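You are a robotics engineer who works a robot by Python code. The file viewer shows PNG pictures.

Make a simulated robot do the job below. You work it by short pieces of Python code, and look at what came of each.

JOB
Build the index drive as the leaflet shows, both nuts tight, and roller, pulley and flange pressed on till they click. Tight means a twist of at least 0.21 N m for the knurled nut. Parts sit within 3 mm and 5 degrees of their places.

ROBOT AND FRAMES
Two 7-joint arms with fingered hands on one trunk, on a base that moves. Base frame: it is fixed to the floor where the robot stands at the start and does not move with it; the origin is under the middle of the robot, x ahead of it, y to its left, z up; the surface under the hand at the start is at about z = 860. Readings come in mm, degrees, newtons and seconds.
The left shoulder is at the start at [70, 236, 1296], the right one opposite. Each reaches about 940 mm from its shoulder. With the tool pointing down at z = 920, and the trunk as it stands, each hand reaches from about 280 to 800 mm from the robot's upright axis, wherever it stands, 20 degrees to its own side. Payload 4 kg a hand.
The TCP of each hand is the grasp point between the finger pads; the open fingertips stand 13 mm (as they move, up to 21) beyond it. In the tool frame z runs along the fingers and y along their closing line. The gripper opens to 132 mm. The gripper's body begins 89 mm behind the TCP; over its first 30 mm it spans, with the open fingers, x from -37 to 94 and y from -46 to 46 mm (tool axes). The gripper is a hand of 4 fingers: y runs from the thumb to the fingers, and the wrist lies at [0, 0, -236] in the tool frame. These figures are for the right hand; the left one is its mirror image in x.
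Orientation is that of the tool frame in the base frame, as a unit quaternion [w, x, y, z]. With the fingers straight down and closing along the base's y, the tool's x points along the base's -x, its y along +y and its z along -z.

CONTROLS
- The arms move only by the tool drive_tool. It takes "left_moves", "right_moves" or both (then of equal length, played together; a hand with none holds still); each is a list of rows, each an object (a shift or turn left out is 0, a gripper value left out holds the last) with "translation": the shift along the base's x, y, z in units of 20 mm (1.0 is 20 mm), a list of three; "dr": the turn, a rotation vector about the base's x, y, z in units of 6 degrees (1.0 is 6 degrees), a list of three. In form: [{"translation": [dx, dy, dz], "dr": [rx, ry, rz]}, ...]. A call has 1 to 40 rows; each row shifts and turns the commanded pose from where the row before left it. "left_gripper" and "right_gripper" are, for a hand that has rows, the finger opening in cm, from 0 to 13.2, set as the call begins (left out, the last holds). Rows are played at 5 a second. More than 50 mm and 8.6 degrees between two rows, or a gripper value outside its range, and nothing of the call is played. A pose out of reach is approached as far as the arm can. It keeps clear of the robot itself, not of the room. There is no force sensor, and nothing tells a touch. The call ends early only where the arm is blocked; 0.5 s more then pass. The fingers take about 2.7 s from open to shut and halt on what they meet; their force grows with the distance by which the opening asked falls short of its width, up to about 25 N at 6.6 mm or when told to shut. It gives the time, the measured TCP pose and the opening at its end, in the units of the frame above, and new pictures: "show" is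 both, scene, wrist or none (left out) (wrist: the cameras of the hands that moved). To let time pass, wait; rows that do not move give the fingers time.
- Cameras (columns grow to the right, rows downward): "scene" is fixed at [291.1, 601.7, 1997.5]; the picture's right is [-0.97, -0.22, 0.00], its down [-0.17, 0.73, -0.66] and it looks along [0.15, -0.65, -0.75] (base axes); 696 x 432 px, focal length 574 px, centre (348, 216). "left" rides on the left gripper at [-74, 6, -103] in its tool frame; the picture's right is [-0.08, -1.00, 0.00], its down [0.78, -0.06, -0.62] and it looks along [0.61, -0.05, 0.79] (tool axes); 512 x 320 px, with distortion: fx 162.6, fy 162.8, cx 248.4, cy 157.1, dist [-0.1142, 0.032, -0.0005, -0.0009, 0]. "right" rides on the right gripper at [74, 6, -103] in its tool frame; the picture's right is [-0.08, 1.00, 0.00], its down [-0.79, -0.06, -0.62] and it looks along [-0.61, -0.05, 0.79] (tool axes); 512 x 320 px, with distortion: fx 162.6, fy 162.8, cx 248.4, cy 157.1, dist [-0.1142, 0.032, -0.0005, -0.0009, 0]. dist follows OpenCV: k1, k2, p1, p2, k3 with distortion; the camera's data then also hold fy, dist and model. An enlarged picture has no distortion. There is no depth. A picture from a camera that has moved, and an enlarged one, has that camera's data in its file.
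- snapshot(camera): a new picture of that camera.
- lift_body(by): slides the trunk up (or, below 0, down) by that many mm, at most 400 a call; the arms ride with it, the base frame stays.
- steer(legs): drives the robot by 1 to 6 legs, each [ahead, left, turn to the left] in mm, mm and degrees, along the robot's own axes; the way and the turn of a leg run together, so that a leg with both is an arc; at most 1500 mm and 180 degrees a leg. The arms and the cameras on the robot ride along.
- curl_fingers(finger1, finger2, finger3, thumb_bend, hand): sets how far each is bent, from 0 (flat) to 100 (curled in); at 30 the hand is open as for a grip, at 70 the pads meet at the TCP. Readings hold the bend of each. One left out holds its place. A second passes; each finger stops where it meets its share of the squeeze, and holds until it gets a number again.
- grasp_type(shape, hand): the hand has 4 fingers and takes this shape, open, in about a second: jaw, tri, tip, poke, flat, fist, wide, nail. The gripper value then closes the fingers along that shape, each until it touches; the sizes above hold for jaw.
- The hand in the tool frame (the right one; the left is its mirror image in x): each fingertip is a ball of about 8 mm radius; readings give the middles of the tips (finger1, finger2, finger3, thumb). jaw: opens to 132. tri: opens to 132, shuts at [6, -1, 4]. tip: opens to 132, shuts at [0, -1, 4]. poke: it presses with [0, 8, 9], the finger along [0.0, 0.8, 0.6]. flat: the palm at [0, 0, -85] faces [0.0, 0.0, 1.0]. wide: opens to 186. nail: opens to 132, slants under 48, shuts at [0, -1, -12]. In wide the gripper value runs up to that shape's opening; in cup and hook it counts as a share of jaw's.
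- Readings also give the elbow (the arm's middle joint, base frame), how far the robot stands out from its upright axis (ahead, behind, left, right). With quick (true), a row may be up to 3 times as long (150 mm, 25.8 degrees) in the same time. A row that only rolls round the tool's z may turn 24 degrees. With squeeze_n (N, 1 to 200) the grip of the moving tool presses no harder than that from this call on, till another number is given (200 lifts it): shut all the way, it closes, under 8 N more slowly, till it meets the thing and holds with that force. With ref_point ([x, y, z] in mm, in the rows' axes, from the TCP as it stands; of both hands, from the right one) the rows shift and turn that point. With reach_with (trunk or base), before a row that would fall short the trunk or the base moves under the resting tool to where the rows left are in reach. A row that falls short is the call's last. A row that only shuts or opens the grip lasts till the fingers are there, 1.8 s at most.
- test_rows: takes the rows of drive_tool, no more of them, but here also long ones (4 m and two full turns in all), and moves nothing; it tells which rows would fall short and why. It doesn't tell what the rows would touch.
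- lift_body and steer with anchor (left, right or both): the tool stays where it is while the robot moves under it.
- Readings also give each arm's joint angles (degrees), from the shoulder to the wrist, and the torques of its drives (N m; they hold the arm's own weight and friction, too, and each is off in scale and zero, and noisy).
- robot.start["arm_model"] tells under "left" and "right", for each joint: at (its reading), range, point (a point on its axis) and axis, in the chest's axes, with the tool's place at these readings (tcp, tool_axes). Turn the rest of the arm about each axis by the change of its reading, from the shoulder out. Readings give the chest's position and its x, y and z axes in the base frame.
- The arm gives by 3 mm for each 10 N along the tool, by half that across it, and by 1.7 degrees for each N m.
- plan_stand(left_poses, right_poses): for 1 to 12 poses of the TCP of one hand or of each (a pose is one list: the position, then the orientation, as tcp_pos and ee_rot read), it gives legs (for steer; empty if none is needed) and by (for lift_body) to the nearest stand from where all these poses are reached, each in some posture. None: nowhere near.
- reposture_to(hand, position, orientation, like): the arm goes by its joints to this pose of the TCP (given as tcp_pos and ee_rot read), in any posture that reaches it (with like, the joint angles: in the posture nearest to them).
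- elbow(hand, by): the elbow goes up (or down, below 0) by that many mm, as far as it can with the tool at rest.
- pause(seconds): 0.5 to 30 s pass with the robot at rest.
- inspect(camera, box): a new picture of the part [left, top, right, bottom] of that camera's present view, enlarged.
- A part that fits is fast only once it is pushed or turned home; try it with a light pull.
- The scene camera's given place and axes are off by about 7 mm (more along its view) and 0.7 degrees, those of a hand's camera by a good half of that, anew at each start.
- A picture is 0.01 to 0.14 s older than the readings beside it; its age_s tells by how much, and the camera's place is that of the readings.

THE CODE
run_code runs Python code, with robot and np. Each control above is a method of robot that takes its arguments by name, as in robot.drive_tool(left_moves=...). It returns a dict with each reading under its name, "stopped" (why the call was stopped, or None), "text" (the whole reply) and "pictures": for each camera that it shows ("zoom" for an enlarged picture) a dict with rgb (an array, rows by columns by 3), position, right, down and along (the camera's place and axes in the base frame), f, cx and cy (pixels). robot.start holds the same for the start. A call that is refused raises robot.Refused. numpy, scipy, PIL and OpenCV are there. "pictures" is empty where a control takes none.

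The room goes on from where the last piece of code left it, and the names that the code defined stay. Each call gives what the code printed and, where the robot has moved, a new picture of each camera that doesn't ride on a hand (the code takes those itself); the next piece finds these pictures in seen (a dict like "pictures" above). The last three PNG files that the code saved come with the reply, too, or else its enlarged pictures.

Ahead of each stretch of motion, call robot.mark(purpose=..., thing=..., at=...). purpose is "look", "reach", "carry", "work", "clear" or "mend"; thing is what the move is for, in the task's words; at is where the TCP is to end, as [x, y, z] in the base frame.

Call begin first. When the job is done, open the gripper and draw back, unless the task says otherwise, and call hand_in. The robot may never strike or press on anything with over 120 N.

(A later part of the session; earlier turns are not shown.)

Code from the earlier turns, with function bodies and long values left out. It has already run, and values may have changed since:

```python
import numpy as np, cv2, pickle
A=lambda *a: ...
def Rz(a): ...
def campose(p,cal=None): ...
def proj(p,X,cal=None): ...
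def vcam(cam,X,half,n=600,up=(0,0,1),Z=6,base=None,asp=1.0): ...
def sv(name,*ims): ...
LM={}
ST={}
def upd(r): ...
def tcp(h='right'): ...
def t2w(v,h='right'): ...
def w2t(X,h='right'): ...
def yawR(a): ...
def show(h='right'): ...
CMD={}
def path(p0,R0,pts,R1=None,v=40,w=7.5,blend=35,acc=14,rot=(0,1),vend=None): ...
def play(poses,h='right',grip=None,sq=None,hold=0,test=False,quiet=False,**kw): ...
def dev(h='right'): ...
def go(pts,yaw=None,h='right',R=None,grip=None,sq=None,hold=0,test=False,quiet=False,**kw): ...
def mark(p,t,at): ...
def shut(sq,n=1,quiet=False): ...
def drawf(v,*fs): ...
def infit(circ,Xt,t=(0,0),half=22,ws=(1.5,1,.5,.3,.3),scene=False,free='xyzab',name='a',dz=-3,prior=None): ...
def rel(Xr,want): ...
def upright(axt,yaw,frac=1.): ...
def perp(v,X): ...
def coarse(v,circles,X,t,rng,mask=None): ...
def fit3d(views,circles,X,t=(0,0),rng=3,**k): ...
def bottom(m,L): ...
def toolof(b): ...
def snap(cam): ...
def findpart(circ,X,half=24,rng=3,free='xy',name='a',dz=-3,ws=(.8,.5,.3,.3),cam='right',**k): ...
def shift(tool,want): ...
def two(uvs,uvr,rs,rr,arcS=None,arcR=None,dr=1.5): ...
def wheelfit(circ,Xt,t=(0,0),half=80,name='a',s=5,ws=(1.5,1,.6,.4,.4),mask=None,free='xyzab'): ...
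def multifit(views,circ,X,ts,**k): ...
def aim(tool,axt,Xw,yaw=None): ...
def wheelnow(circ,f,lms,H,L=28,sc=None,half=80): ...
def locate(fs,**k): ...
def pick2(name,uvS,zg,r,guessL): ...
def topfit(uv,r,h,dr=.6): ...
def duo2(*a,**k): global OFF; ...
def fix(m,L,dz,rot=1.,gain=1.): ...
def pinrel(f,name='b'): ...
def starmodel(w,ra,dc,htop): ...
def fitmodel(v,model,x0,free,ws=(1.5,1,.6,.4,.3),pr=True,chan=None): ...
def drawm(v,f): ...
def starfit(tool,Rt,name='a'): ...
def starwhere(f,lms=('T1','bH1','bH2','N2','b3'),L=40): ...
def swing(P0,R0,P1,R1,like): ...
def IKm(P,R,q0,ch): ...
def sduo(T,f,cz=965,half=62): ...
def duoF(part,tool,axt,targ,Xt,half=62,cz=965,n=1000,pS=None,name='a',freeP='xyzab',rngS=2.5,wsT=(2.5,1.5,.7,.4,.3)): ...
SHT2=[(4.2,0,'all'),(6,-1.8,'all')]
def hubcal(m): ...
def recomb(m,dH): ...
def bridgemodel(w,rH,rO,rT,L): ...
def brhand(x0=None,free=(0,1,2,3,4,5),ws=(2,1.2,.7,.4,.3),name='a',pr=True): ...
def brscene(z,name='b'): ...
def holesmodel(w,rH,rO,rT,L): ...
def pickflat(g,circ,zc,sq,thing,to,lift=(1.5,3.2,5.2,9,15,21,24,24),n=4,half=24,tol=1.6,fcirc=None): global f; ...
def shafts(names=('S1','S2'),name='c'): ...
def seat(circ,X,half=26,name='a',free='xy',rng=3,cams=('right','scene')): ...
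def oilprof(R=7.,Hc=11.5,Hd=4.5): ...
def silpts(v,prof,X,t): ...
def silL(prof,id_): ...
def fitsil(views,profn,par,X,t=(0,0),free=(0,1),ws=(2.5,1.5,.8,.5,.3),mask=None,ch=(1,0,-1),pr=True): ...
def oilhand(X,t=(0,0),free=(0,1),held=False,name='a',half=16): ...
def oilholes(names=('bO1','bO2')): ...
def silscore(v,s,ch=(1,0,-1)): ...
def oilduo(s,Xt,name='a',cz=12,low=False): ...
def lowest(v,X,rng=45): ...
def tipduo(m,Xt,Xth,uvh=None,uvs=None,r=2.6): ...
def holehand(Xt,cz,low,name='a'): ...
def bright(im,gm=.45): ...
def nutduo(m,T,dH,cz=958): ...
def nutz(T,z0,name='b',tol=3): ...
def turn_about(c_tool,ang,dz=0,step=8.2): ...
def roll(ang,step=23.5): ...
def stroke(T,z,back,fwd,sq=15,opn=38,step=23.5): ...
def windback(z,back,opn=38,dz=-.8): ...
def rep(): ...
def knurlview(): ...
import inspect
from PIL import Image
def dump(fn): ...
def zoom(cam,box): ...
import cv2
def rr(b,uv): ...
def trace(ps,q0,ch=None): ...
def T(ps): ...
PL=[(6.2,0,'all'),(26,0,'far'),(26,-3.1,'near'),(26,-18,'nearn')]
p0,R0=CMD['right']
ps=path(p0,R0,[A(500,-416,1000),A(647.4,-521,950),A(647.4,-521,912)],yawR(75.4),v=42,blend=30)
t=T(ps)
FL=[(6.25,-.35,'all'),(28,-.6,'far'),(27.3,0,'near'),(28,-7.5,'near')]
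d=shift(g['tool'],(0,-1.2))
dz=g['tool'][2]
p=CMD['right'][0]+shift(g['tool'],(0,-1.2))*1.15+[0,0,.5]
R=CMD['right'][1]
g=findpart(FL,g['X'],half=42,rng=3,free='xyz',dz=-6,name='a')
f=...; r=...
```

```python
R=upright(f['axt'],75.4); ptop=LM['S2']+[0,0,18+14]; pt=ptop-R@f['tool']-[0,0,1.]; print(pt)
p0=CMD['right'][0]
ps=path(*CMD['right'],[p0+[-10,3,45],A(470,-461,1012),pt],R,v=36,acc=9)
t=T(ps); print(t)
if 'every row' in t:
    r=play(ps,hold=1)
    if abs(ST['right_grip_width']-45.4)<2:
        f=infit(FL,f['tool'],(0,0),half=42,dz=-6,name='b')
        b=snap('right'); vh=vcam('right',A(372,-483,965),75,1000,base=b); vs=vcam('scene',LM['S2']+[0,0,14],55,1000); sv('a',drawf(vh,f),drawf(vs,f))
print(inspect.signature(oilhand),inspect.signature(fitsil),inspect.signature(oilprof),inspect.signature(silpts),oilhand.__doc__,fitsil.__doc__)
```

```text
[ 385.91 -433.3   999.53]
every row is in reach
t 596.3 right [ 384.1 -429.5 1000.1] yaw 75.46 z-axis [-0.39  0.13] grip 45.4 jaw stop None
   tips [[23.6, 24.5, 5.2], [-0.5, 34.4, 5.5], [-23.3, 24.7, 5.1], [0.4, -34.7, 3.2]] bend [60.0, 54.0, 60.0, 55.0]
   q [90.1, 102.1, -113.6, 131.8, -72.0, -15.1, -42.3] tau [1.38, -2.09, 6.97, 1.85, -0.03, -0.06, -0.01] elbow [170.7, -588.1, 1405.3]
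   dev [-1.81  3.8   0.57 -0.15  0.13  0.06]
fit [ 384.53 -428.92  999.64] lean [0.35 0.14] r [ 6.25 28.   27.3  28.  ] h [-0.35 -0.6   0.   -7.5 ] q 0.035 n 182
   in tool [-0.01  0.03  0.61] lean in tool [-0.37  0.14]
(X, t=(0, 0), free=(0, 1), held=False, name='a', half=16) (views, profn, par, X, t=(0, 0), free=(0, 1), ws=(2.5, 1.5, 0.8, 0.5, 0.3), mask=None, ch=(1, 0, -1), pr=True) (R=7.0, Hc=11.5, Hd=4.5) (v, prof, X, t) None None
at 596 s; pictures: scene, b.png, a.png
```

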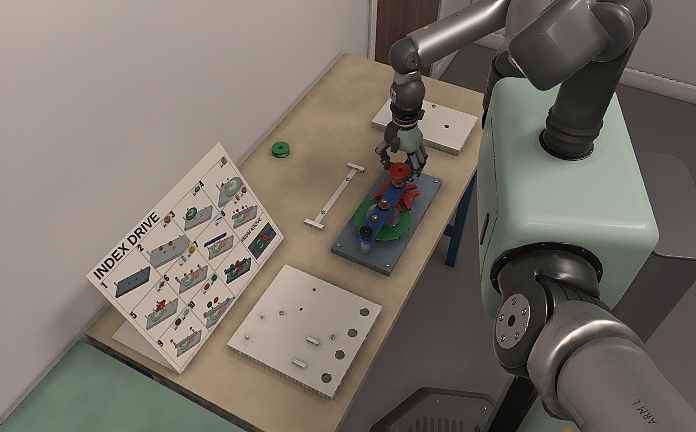

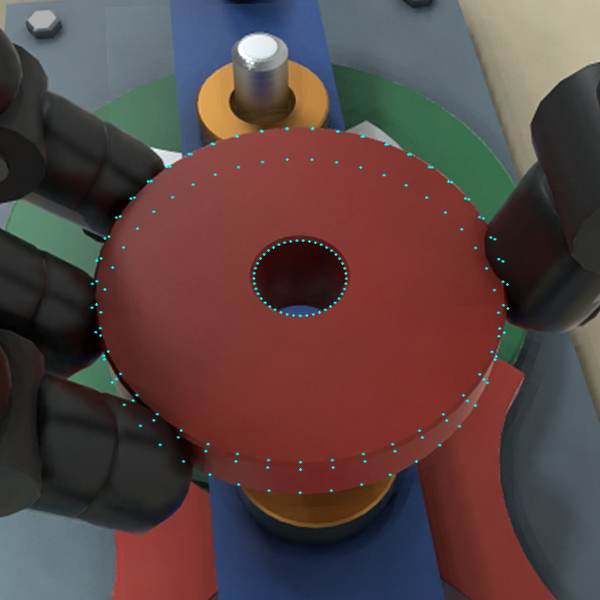

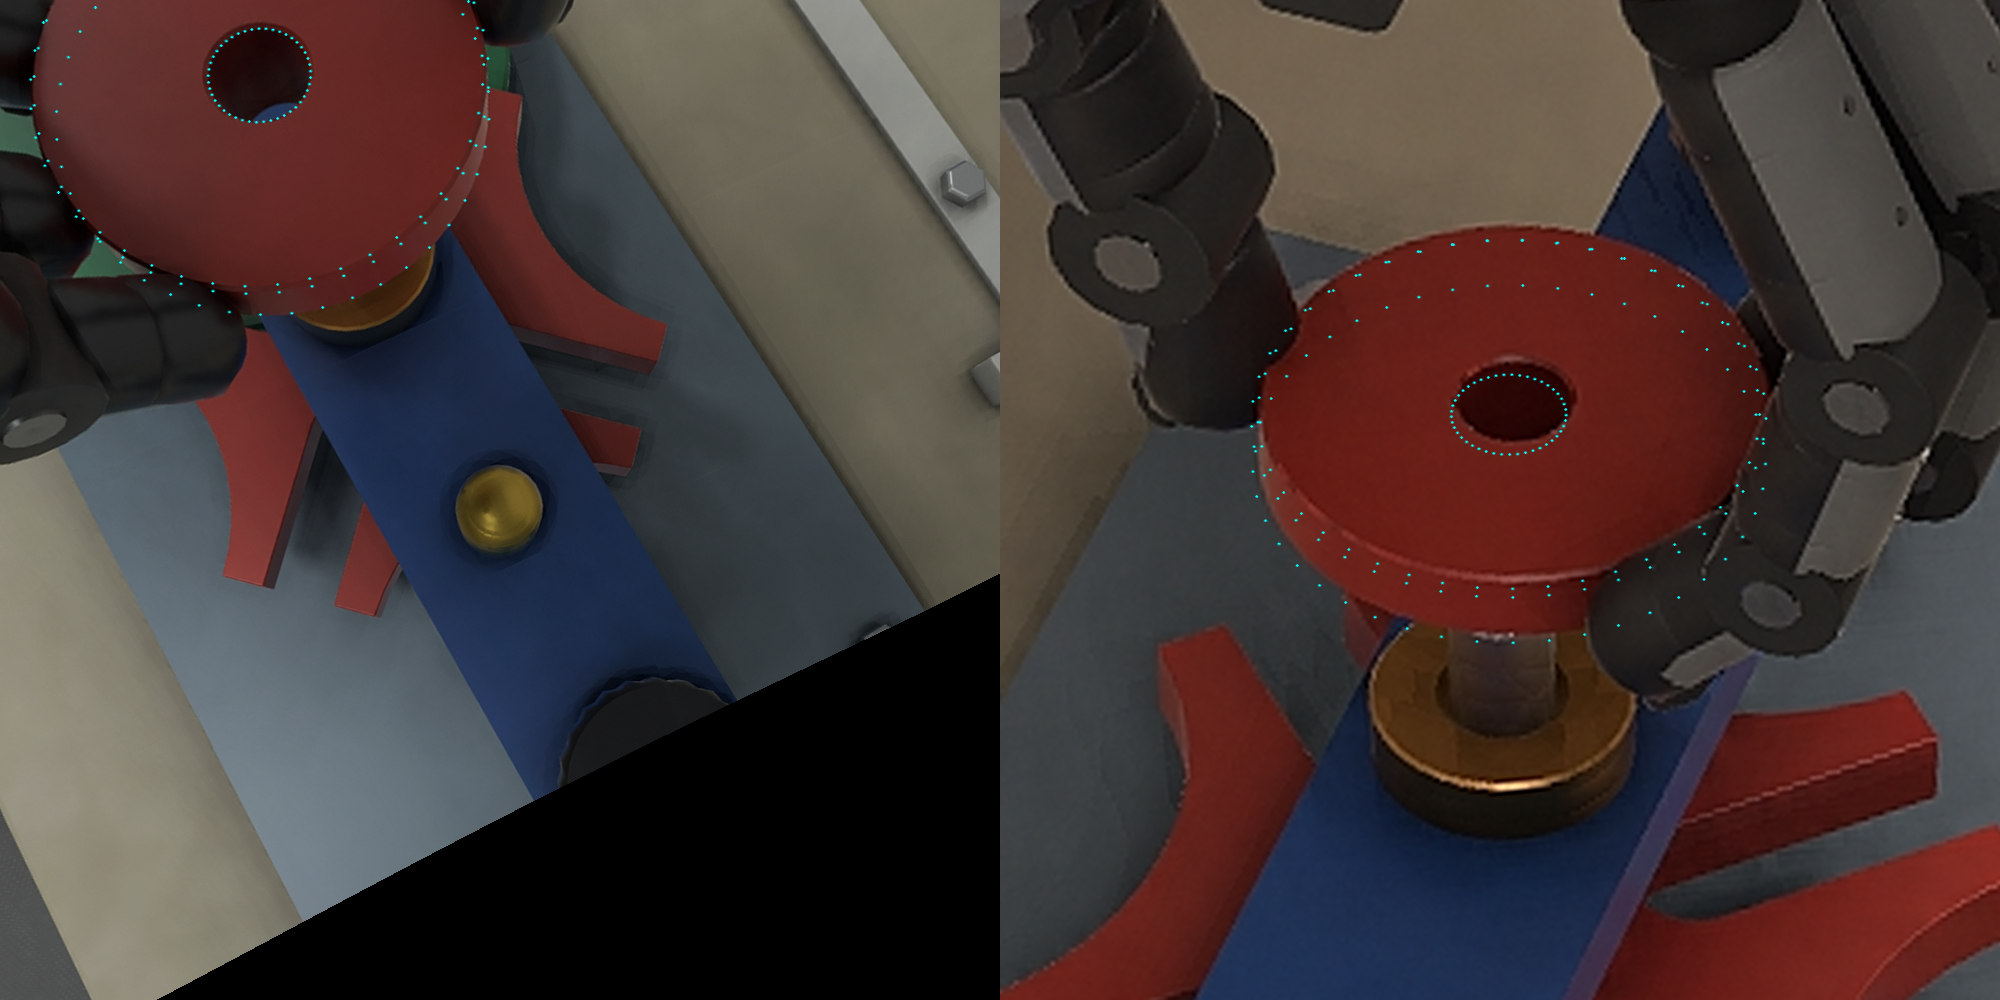

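```python
def disc(circ,tool,axt,tgt,stand,name='a',rng=2.5):
    """a wide disc in the hand over a hidden shaft tip; stand: list of (circles, map point, half)"""
    b=snap('right'); R=tcp()[1]; X=t2w(tool); t=np.degrees((R@axt)[:2]); ims=[]
    vh=vcam('right',X+[0,0,-6],42,600,base=b); print(' hand part ',end=''); fp=fit3d([vh],circ,X,t,free='xyzab'); ims.append(drawf(vh,fp))
    Ps=[];ds=[]
    for c,Y,half in stand:
        v=vcam('right',Y+[0,0,-3],half,600,base=b); print(' stand-in ',end=''); ft=fit3d([v],c,Y,free='xy',rng=5,ws=(.8,.4,.3)); Ps.append(perp(v,ft['X'])); ds.append(ft['X']-Y); ims.append(drawf(v,ft))
    vs=vcam('scene',X+[0,0,-10],42,600); print(' scene part ',end=''); gp=fit3d([vs],circ,X,fp['t'],free='xy',rng=5,ws=(1.2,.7,.4,.3)); ims.append(drawf(vs,gp))
    Pg=perp(vs,gp['X']); dg=fp['X']-gp['X']
    if len(Ps)>1:
        d0=np.linalg.solve(sum(Ps),sum(P@d for P,d in zip(Ps,ds))); print(' hand alone: offset',d0,'D',fp['X']-d0-tgt)
    Ps.append(Pg*1.5); ds.append(dg)
    dl=np.linalg.solve(sum(Ps),sum(P@d for P,d in zip(Ps,ds))); print(' residuals',[np.round(P@(d-dl),2) for P,d in zip(Ps,ds)])
    m=dict(tool=w2t(fp['X']),axt=fp['ax']@R,ax=fp['ax'],D=fp['X']-dl-tgt,fp=fp,dl=dl)
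    print(' D',m['D'],'lean',np.degrees(m['ax'][:2]),'tool',m['tool'],'dev',dev()); sv(name,*ims); return m
OIL=[(7.0,0,'all')]
stand2=[(SHT2,LM['S1'],16),(OIL,A(372,-483.6,954.5),14)]
m=disc(FL,f['tool'],f['axt'],LM['S2'],stand2)
```

```text
hand part fit [ 384.54 -428.87  999.56] lean [0.12 0.14] r [ 6.25 28.   27.3  28.  ] h [-0.35 -0.6   0.   -7.5 ] q 0.041 n 184
 stand-in fit [ 407.46 -349.9   968.  ] lean [0. 0.] r [4.2 6. ] h [ 0.  -1.8] q 0.056 n 154
 stand-in fit [ 372.28 -482.52  954.5 ] lean [0. 0.] r [7.] h [0.] q 0.047 n 67
 scene part fit [ 384.09 -430.97  999.64] lean [0.12 0.14] r [ 6.25 28.   27.3  28.  ] h [-0.35 -0.6   0.   -7.5 ] q 0.091 n 165
 hand alone: offset [ 0.41  1.14 -0.72] D [-1.75  3.21 32.28]
 residuals [array([0.03, 0.03, 0.04]), array([-0.1 , -0.06, -0.02]), array([ 0.07,  0.03, -0.02])]
 D [-1.82  3.12 32.44] lean [0.12 0.14] tool [-0.07  0.04  0.69] dev [-1.35  4.35  0.71 -0.03  0.14 -0.01]
at 596 s; pictures: none, as the robot has not moved
```

```python
mark('carry','flange',[386,-433,972])
p,R=fix(m,18,-11.4,rot=0.)
p0=CMD['right'][0]
r=play([(p0+(p-p0)*[.7,.7,.35],R),(p0+(p-p0)*[1,1,.75],R),(p,R)],hold=1,quiet=True)
m=disc(FL,m['tool'],m['axt'],LM['S2'],stand2,name='b')
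```

```text
hand part fit [ 386.47 -434.26  987.36] lean [0.07 0.09] r [ 6.25 28.   27.3  28.  ] h [-0.35 -0.6   0.   -7.5 ] q 0.040 n 182
 stand-in fit [ 407.28 -352.31  968.  ] lean [0. 0.] r [4.2 6. ] h [ 0.  -1.8] q 0.079 n 149
 stand-in fit [ 372.42 -483.97  954.5 ] lean [0. 0.] r [7.] h [0.] q 0.046 n 83
 scene part fit [ 385.98 -435.5   987.23] lean [0.07 0.09] r [ 6.25 28.   27.3  28.  ] h [-0.35 -0.6   0.   -7.5 ] q 0.057 n 166
 hand alone: offset [ 0.61 -0.15 -1.57] D [-0.02 -0.88 20.93]
 residuals [array([-0.01, -0.04, -0.06]), array([-0.04,  0.09,  0.01]), array([ 0.05, -0.04,  0.05])]
 D [-0.01 -0.77 20.75] lean [0.07 0.09] tool [0.02 0.04 0.56] dev [-1.24  2.13 -0.22 -0.08  0.05 -0.01]
at 597 s; pictures: scene
```

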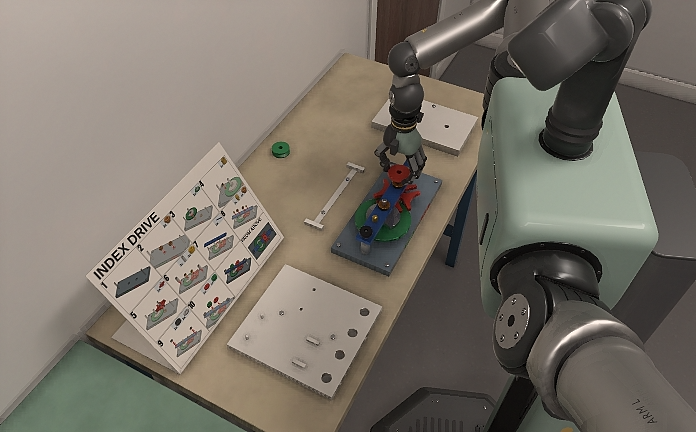

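```python
p0,R=CMD['right']; p=p0+[0,.6,0]
r=play([(p+[0,0,-z],R) for z in (1.5,4,7,10,12)],hold=1,quiet=True); print(ST['right_joint torques'],ST['right_fingertips'])
def sv4(name,*ims):
    ims=[cv2.resize(i,(500,500),interpolation=cv2.INTER_AREA) for i in ims]
    while len(ims)%2: ims.append(ims[0]*0)
    Image.fromarray(np.vstack([np.hstack(ims[i:i+2]) for i in range(0,len(ims),2)])).save(name+'.png')
src=inspect.getsource(disc).replace('sv(name,*ims)','sv4(name,*ims)'); exec(src)
m=disc(FL,m['tool'],m['axt'],LM['S2'],stand2,name='a')
```

```text
[2.31, -0.6, 6.63, 2.29, 0.05, -0.16, -0.06] [[23.6, 24.5, 5.2], [-0.5, 34.4, 5.5], [-23.3, 24.7, 5.1], [0.4, -34.7, 3.2]]
 hand part fit [ 385.81 -432.98  975.99] lean [ 0.18 -0.08] r [ 6.25 28.   27.3  28.  ] h [-0.35 -0.6   0.   -7.5 ] q 0.059 n 184
 stand-in fit [ 407.3 -351.3  968. ] lean [0. 0.] r [4.2 6. ] h [ 0.  -1.8] q 0.074 n 144
 stand-in fit [ 372.08 -483.35  954.5 ] lean [0. 0.] r [7.] h [0.] q 0.054 n 85
 scene part fit [ 385.51 -434.48  976.14] lean [ 0.18 -0.08] r [ 6.25 28.   27.3  28.  ] h [-0.35 -0.6   0.   -7.5 ] q 0.064 n 158
 hand alone: offset [ 0.35  0.37 -1.05] D [-0.41 -0.13  9.03]
 residuals [array([ 0.14, -0.01,  0.05]), array([-0.17, -0.01, -0.02]), array([ 0.02,  0.03, -0.02])]
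 D [-0.44 -0.2   9.15] lean [ 0.18 -0.08] tool [-0.06  0.04  0.71] dev [-1.92  2.73  0.57 -0.06  0.14 -0.07]
at 599 s; pictures: scene, a.png
```

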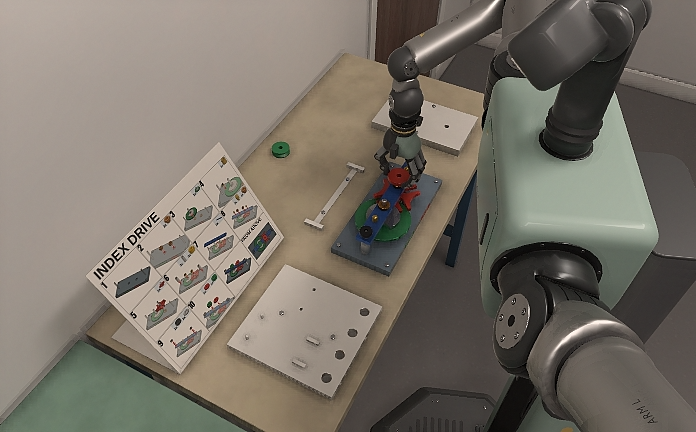

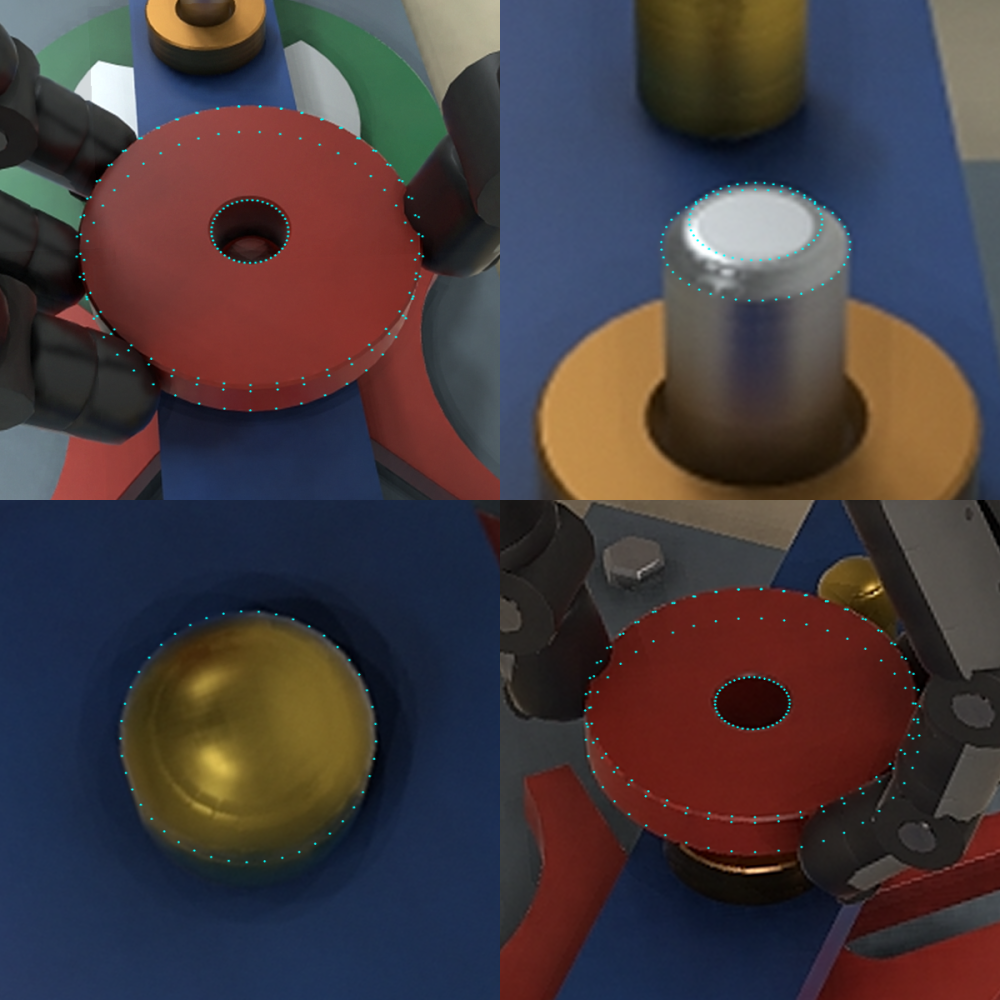

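```python
mark('work','flange',[386,-433,968])
def zrep():
    print('t',ST['time'],'cmd z %.2f'%CMD['right'][0][2],'dev',dev()[:3],'tau',ST['right_joint torques'],'tips z',[t[2] for t in ST['right_fingertips']],'grip',ST['right_grip_width'],ST['stopped'])
p,R=CMD['right']; p=p.copy()
r=play([(p,R)]*3+[(p+[0,0,-z],R) for z in (2,4,6,7.5)],grip=0,sq=22,hold=1,quiet=True); zrep()
m=disc(FL,m['tool'],m['axt'],LM['S2'],stand2,name='a')
```

```text
t 600.3 cmd z 968.63 dev [-2.06  3.48  1.97] tau [1.44, -0.33, 5.97, 2.34, 0.33, -0.03, 0.04] tips z [5.0, 4.9, 5.2, 2.7] grip 44.1 None
 hand part fit [ 385.47 -432.54  970.77] lean [-0.07  0.03] r [ 6.25 28.   27.3  28.  ] h [-0.35 -0.6   0.   -7.5 ] q 0.064 n 172
 stand-in fit [ 406.52 -350.54  968.  ] lean [0. 0.] r [4.2 6. ] h [ 0.  -1.8] q 0.042 n 137
 stand-in fit [ 371.38 -483.52  954.5 ] lean [0. 0.] r [7.] h [0.] q 0.057 n 70
 scene part fit [ 386.03 -433.35  970.6 ] lean [-0.07  0.03] r [ 6.25 28.   27.3  28.  ] h [-0.35 -0.6   0.   -7.5 ] q 0.055 n 142
 hand alone: offset [-0.59  0.13 -0.3 ] D [0.19 0.56 3.07]
 residuals [array([-0.03,  0.03,  0.03]), array([-0.03, -0.05, -0.01]), array([ 0.05,  0.02, -0.02])]
 D [0.14 0.49 3.18] lean [-0.07  0.03] tool [-0.24 -0.1   0.53] dev [-2.44  3.03  2.68  0.02  0.11  0.07]
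at 600 s; pictures: scene, a.png
```

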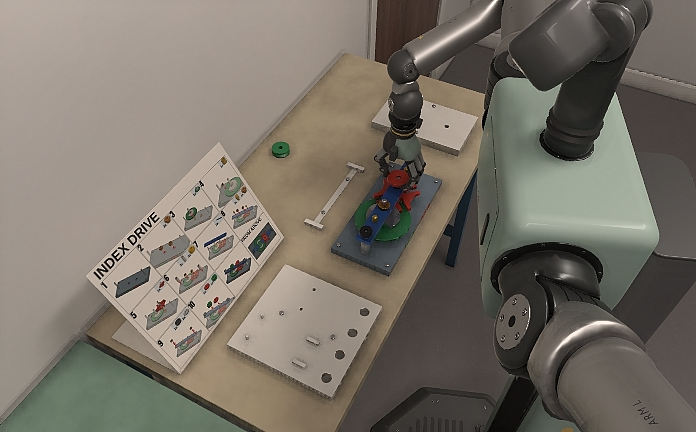

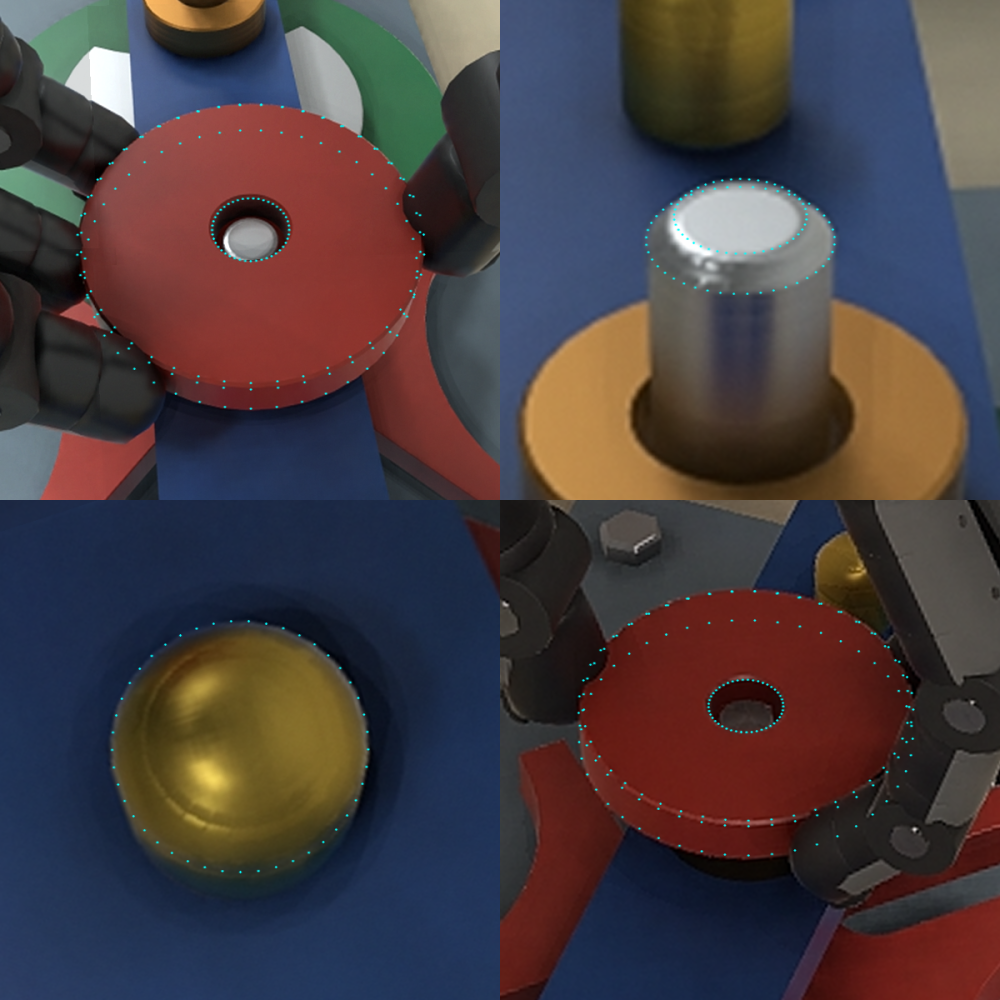

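```python
def depth(circ,tool,name='a',tag=''):
    """how far the shaft's tip lies under the part's top, from the hand camera (both on one axis)"""
    b=snap('right'); X=t2w(tool); vh=vcam('right',X+[0,0,-6],42,600,base=b); fp=fit3d([vh],circ,X,(0,0),free='xyzab',pr=False)
    v=vcam('right',fp['X']+[0,0,-2],11,600,base=b); fb=fit3d([v],[circ[0]],fp['X'],fp['t'],free='xy',ws=(.5,.3,.2),pr=False)
    ft=fit3d([v],[(4.2,0,'all')],fb['X']+[0,0,-3],free='xy',rng=2.5,ws=(.5,.3,.2),pr=False)
    C=campose(b)[0]; d=ft['X']-C; h=d[:2]/np.linalg.norm(d[:2]); s=((fb['X']-C)[:2]@h)/(d[:2]@h); Y=C+d*s
    print(tag,'depth %.2f'%(fb['X'][2]-Y[2]),'part z %.2f'%fp['X'][2],'tool',w2t(fp['X']),'lean',np.degrees(fp['ax'][:2])); sv(name,drawf(vh,fp),bright(drawf(v,fb,ft),.8)); return w2t(fp['X'])
tl=depth(FL,m['tool'],'a','before')
p,R=CMD['right']; p=p.copy()
r=play([(p+[0,0,-z],R) for z in (1.5,3,4)],hold=1,quiet=True); zrep()
tl=depth(FL,tl,'b','after')
```

```text
before depth 3.35 part z 970.85 tool [-0.14 -0.1   0.46] lean [-0.23 -0.23]
t 601.1 cmd z 964.63 dev [-0.46  2.28  4.27] tau [1.14, -0.29, 4.85, 2.71, 0.37, -0.05, -0.02] tips z [5.0, 4.9, 5.2, 2.7] grip 44.5 None
after depth 3.30 part z 970.50 tool [-0.1  -0.02 -0.31] lean [-0.06  0.02]
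at 601 s; pictures: scene, a.png, b.png
```

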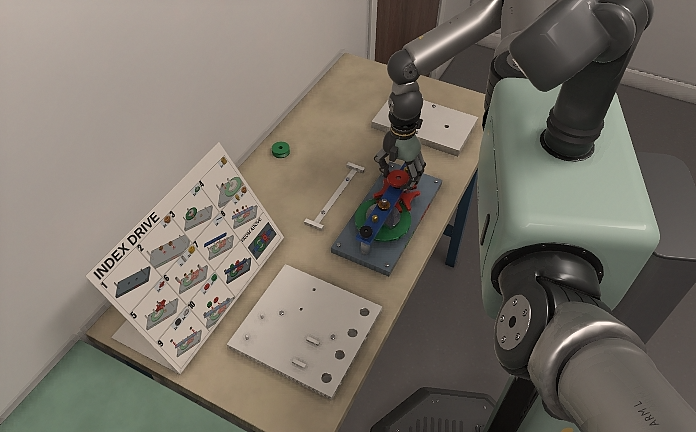

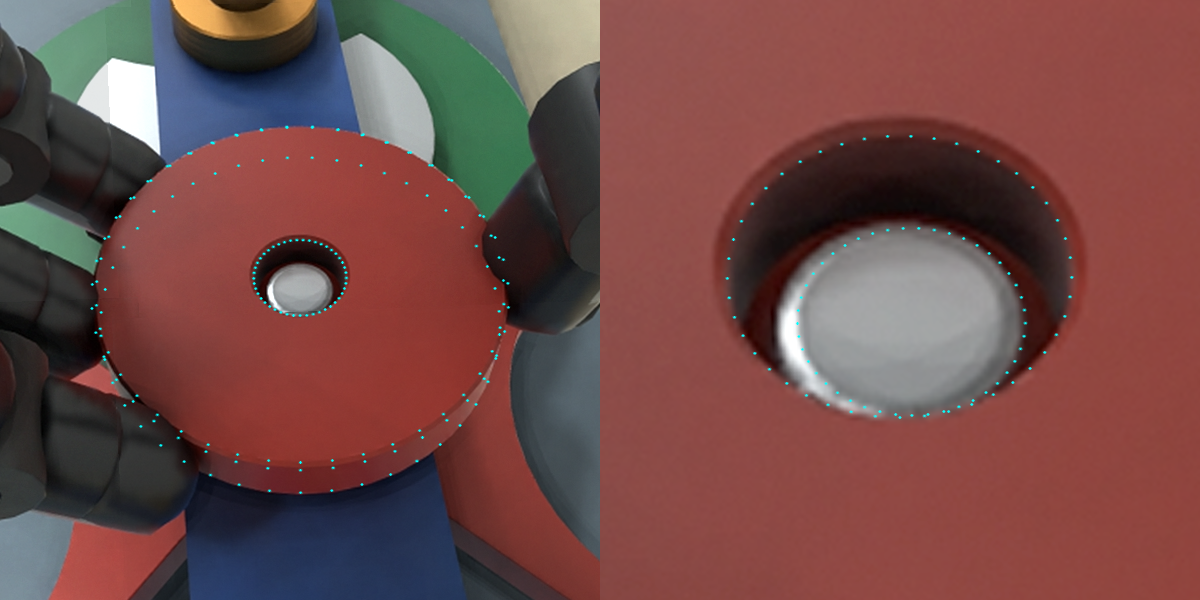

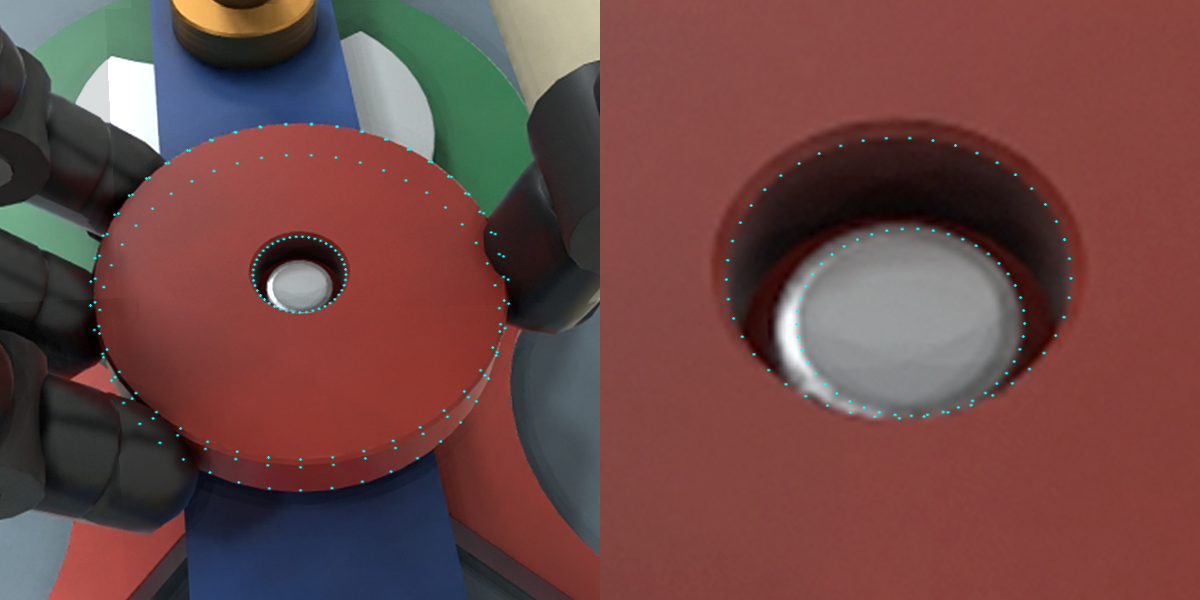

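```python
bl=snap('left'); print(proj(bl,LM['S2']),campose(bl)[0])
try:
    v=vcam('left',A(396,-392,958),75,800,base=bl); sv('a',bright(drawf(v),.7))
except Exception as ex: print(ex)
vs=vcam('scene',LM['S2']+[0,0,-10],40,800); sv('b',bright(drawf(vs),.6))
```

```text
[467.49 206.21] [ 389.07  615.64 1319.75]
at 601 s; pictures: a.png, b.png
```

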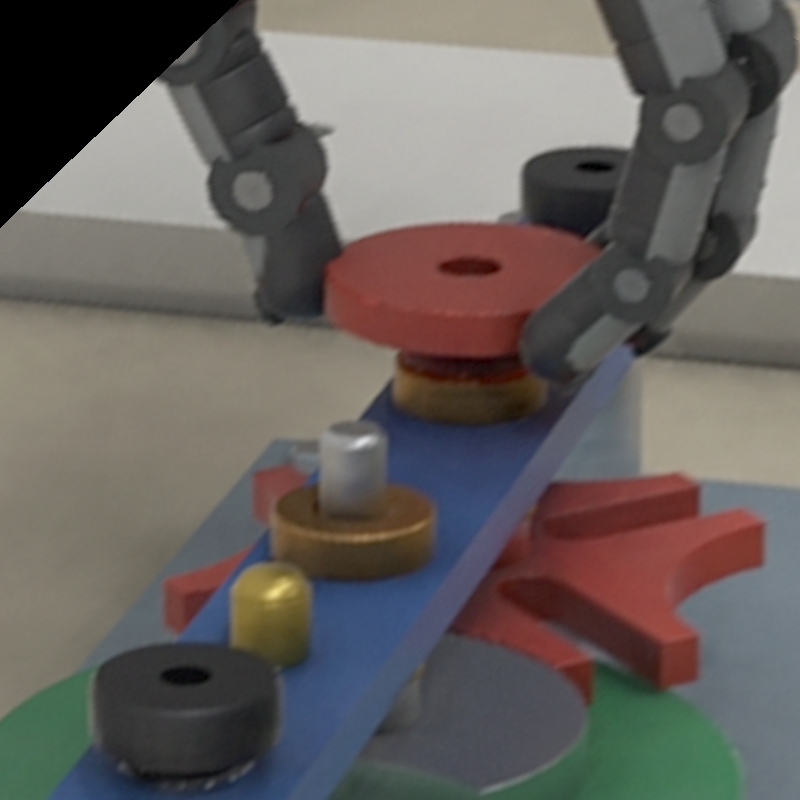

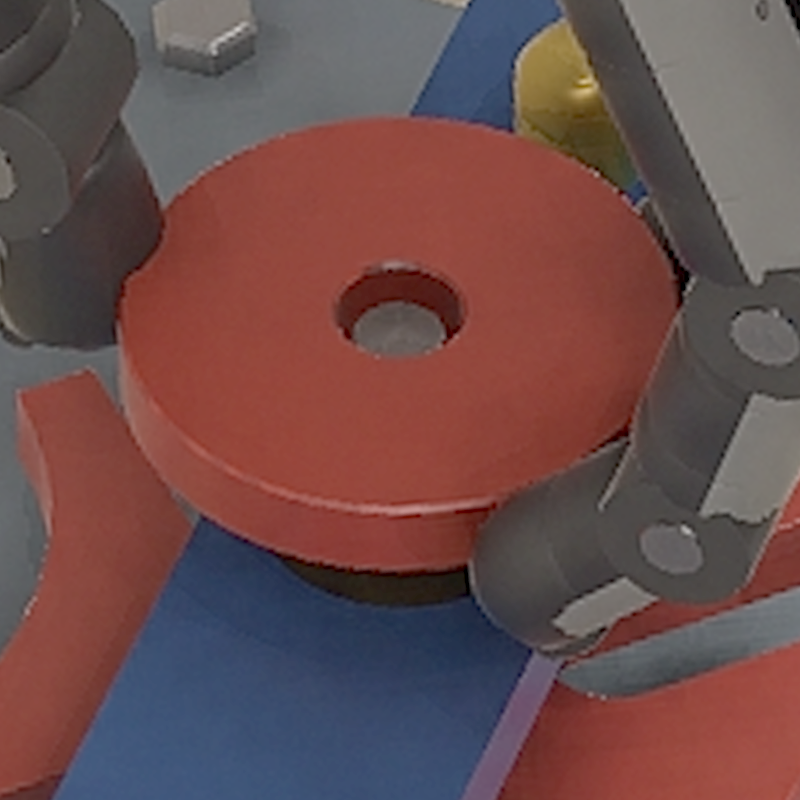

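```python
p,R=CMD['right']; p=p.copy()
r=play([(p+[0,0,z],R) for z in (3,6,8,9)],hold=1,quiet=True); zrep()
tl=depth(FL,tl,'b','pull')
v2=vcam('left',A(396,-392,958),75,800); sv('a',bright(drawf(v2),.7))
```

```text
t 602.2 cmd z 973.63 dev [-1.76  2.38 -2.83] tau [3.8, -0.14, 8.52, 3.07, -0.13, -0.33, 0.0] tips z [5.0, 4.9, 5.2, 2.7] grip 44.5 None
pull depth 3.34 part z 970.87 tool [-0.24  0.06  1.19] lean [ 0.09 -0.31]
at 602 s; pictures: scene, b.png, a.png
```

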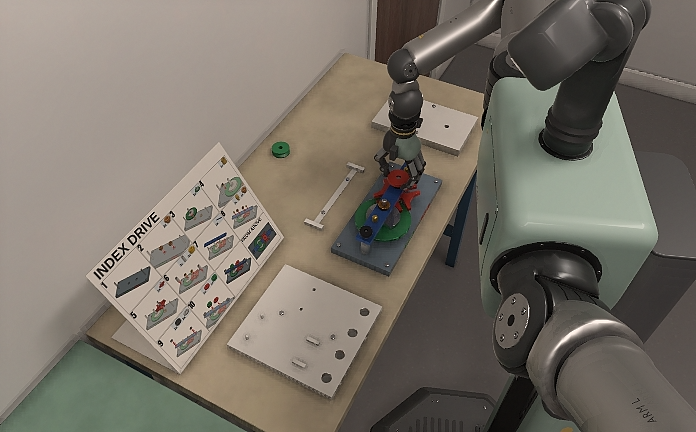

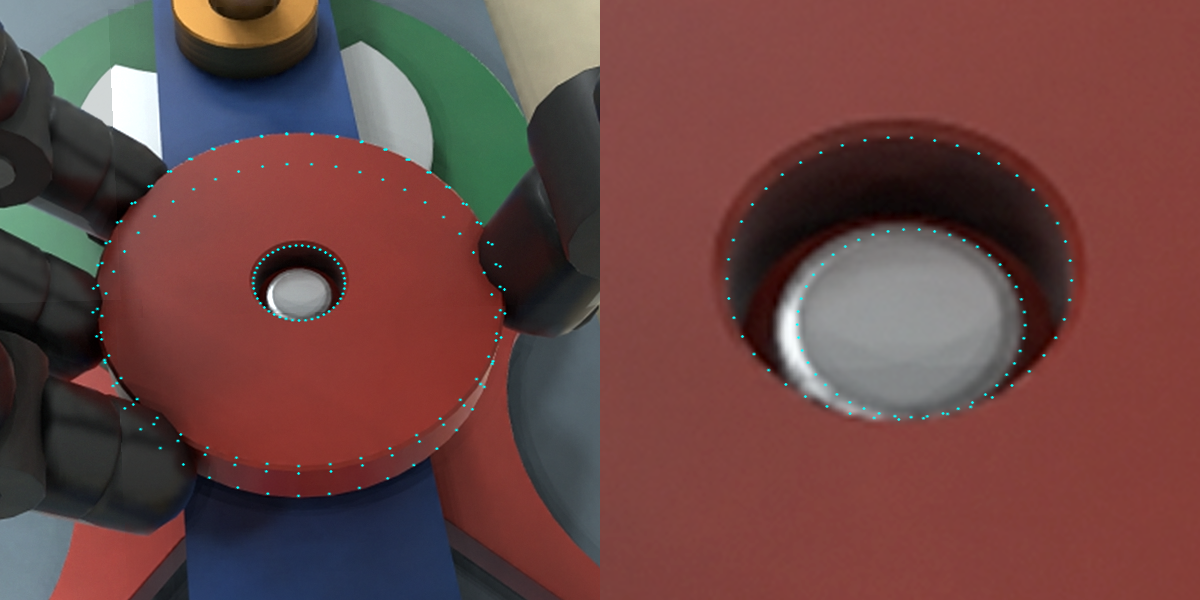

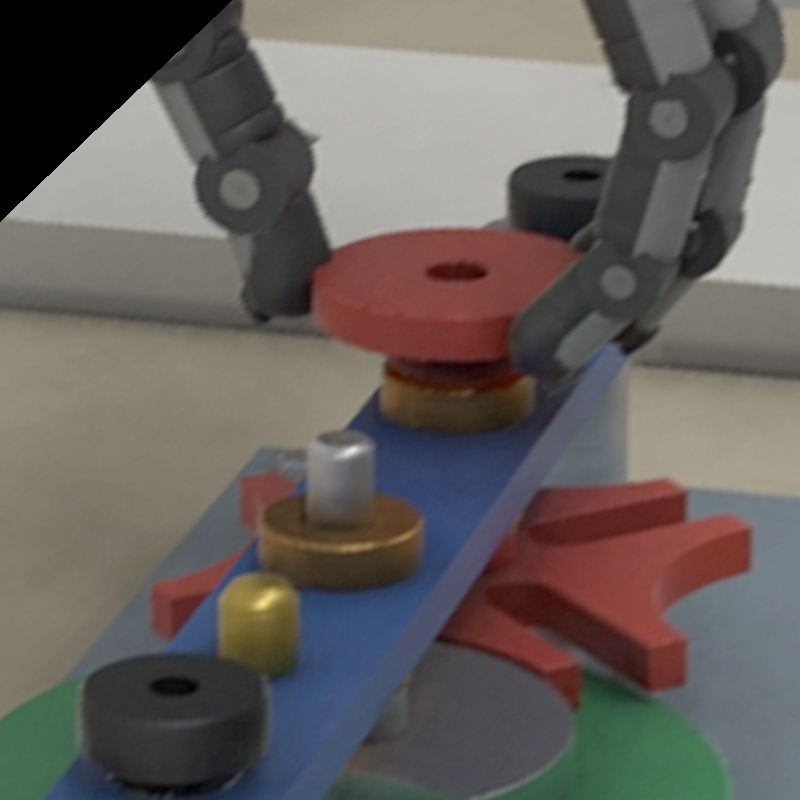

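```python
mark('clear','flange',[388,-436,1015])
p,R=CMD['right']; p=p+[0,0,-3.5]
ps=[(p,R)]*4+path(p,R,[p+[0,0,45]],R,v=22)
r=play(ps,grip=72); 
vs=vcam('scene',LM['S2']+[0,0,-5],40,700); gp=fit3d([vs],FL,LM['S2']+[0,0,3.2],free='xy',rng=2); sv('a',drawf(vs,gp))
if r['stopped'] is None and np.linalg.norm(gp['X'][:2]-LM['S2'][:2])<1.5:
    mark('mend','pulley',[748,-569,1035])
    dv=tcp()[0]-CMD['right'][0]; P0_=A(*ST['right_tcp_pos']); dv=P0_-CMD['right'][0]; h0=ST['robot x, y, heading'][2]; Lp=A(*ST['left_tcp_pos'])
    r=robot.steer(legs=[[14,-62,0]]); upd(r); print(r['stopped'],ST['robot x, y, heading'])
    dv=A(*ST['right_tcp_pos'])-P0_; CMD['right']=(CMD['right'][0]+dv,Rz(ST['robot x, y, heading'][2]-h0)@CMD['right'][1]); show(); print(dev())
    p0,R0=CMD['right']
    ps=path(p0,R0,[A(748.4,-569.5,1035)],yawR(0),v=45)
    print(len(ps),T(ps)); q=trace(ps,A(*ST['right_joint angles']))
```

```text
t 604.3 right [ 386.9 -432.3 1014.9] yaw 75.46 z-axis [-0.28  0.36] grip 71.6 jaw stop None
   tips [[23.1, 44.1, 5.1], [-0.1, 43.9, 5.3], [-23.1, 44.6, 5.0], [0.5, -46.4, 2.2]] bend [48.0, 48.0, 48.0, 48.0]
   q [88.7, 103.0, -109.0, 132.7, -74.7, -13.0, -41.5] tau [2.96, -0.66, 6.74, 1.99, -0.1, 0.03, 0.01] elbow [167.7, -587.4, 1407.2]
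   dev [-0.86  3.48 -0.23  0.08  0.02  0.06]
fit [ 385.7  -433.34  971.2 ] lean [0. 0.] r [ 6.25 28.   27.3  28.  ] h [-0.35 -0.6   0.   -7.5 ] q 0.075 n 158
None [103.6, -75.6, 5.8]
t 605.8 right [ 408.2 -496.5 1013. ] yaw 75.46 z-axis [-0.42  0.54] grip 71.6 jaw stop None
   tips [[23.1, 44.1, 5.1], [-0.1, 43.9, 5.3], [-23.1, 44.6, 5.0], [0.5, -46.4, 2.2]] bend [48.0, 48.0, 48.0, 48.0]
   q [88.7, 102.9, -109.0, 132.7, -74.7, -13.0, -41.5] tau [1.83, -0.49, 7.88, 2.48, -0.04, 0.02, 0.01] elbow [184.7, -649.5, 1407.6]
[-0.86  3.48 -0.23  0.27  0.16  0.26]
14 every row is in reach
[ 414. -501. 1014.] 74 [  89.  102. -109.  131.  -75.  -12.  -41.] [np.float64(0.0)]
[ 429. -504. 1014.] 71 [  89.  100. -109.  128.  -75.  -11.  -38.] [np.float64(0.0)]
[ 453. -509. 1016.] 65 [  90.   97. -108.  124.  -75.  -10.  -33.] [np.float64(0.0)]
[ 484. -515. 1018.] 58 [  91.   93. -107.  119.  -75.   -8.  -28.] [np.float64(0.0)]
[ 516. -522. 1020.] 52 [  91.   88. -107.  113.  -75.   -6.  -22.] [np.float64(0.0)]
[ 547. -528. 1022.] 45 [  91.   84. -106.  106.  -76.   -4.  -17.] [np.float64(0.0)]
[ 579. -535. 1024.] 38 [  91.   80. -106.   99.  -76.   -2.  -13.] [np.float64(0.0)]
[ 610. -541. 1026.] 31 [  91.   75. -106.   92.  -76.   -0.   -8.] [np.float64(0.0)]
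[ 642. -548. 1028.] 24 [  91.   71. -105.   84.  -76.    2.   -5.] [np.float64(0.0)]
[ 673. -554. 1030.] 17 [  91.   65. -105.   74.  -76.    4.   -2.] [np.float64(0.0)]
[ 704. -560. 1032.] 10 [  90.   59. -105.   63.  -76.    7.    1.] [np.float64(0.0)]
[ 729. -565. 1034.] 4 [  89.   54. -106.   53.  -77.    9.    2.] [np.float64(0.0)]
[ 744. -568. 1035.] 1 [  89.   50. -107.   45.  -77.   12.    1.] [np.float64(0.0)]
[ 748. -570. 1035.] 0 [  89.   48. -107.   42.  -77.   13.    1.] [np.float64(0.0)]
at 606 s; pictures: scene, a.png
```

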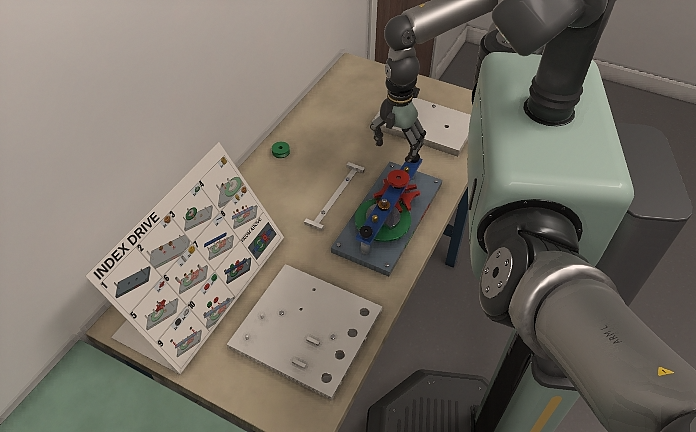

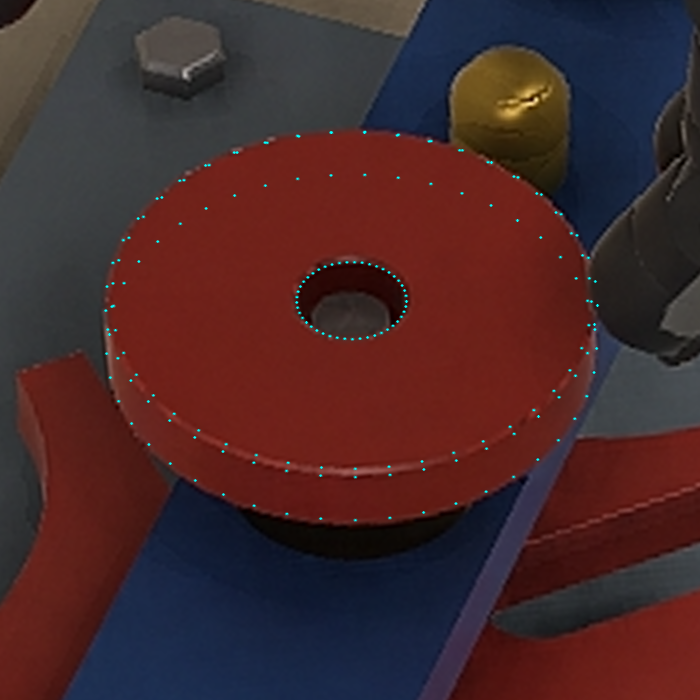

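```python
r=play(ps,hold=0)
g=findpart(PL,A(748.4,-568.3,877.3),half=42,rng=6,free='xyz',dz=-6,name='a')
br=snap('right'); sv('b',cv2.resize(br['rgb'],None,fx=2,fy=2,interpolation=cv2.INTER_CUBIC))
```

```text
t 609.1 right [ 746.8 -561.5 1037. ] yaw 0.23 z-axis [-0.46  0.23] grip 71.6 jaw stop None
   tips [[23.1, 44.1, 5.1], [-0.1, 43.9, 5.3], [-23.1, 44.6, 5.0], [0.5, -46.4, 2.2]] bend [48.0, 48.0, 48.0, 48.0]
   q [92.6, 49.7, -114.5, 48.1, -74.1, 16.4, 5.9] tau [18.14, -2.53, 5.96, -2.14, 0.09, 0.12, -0.07] elbow [468.9, -518.4, 1416.0]
   dev [-1.6   8.    2.    0.23  0.46  0.23]
fit [ 748.44 -569.17  876.92] lean [0. 0.] r [ 6.2 26.  26.  26. ] h [  0.    0.   -3.1 -18. ] q 0.046 n 192
   in tool [ -3.69  -8.92 159.94] tcp [ 745.88 -561.2  1036.93] cmd [ 748.4 -569.5 1035. ]
at 609 s; pictures: scene, a.png, b.png
```

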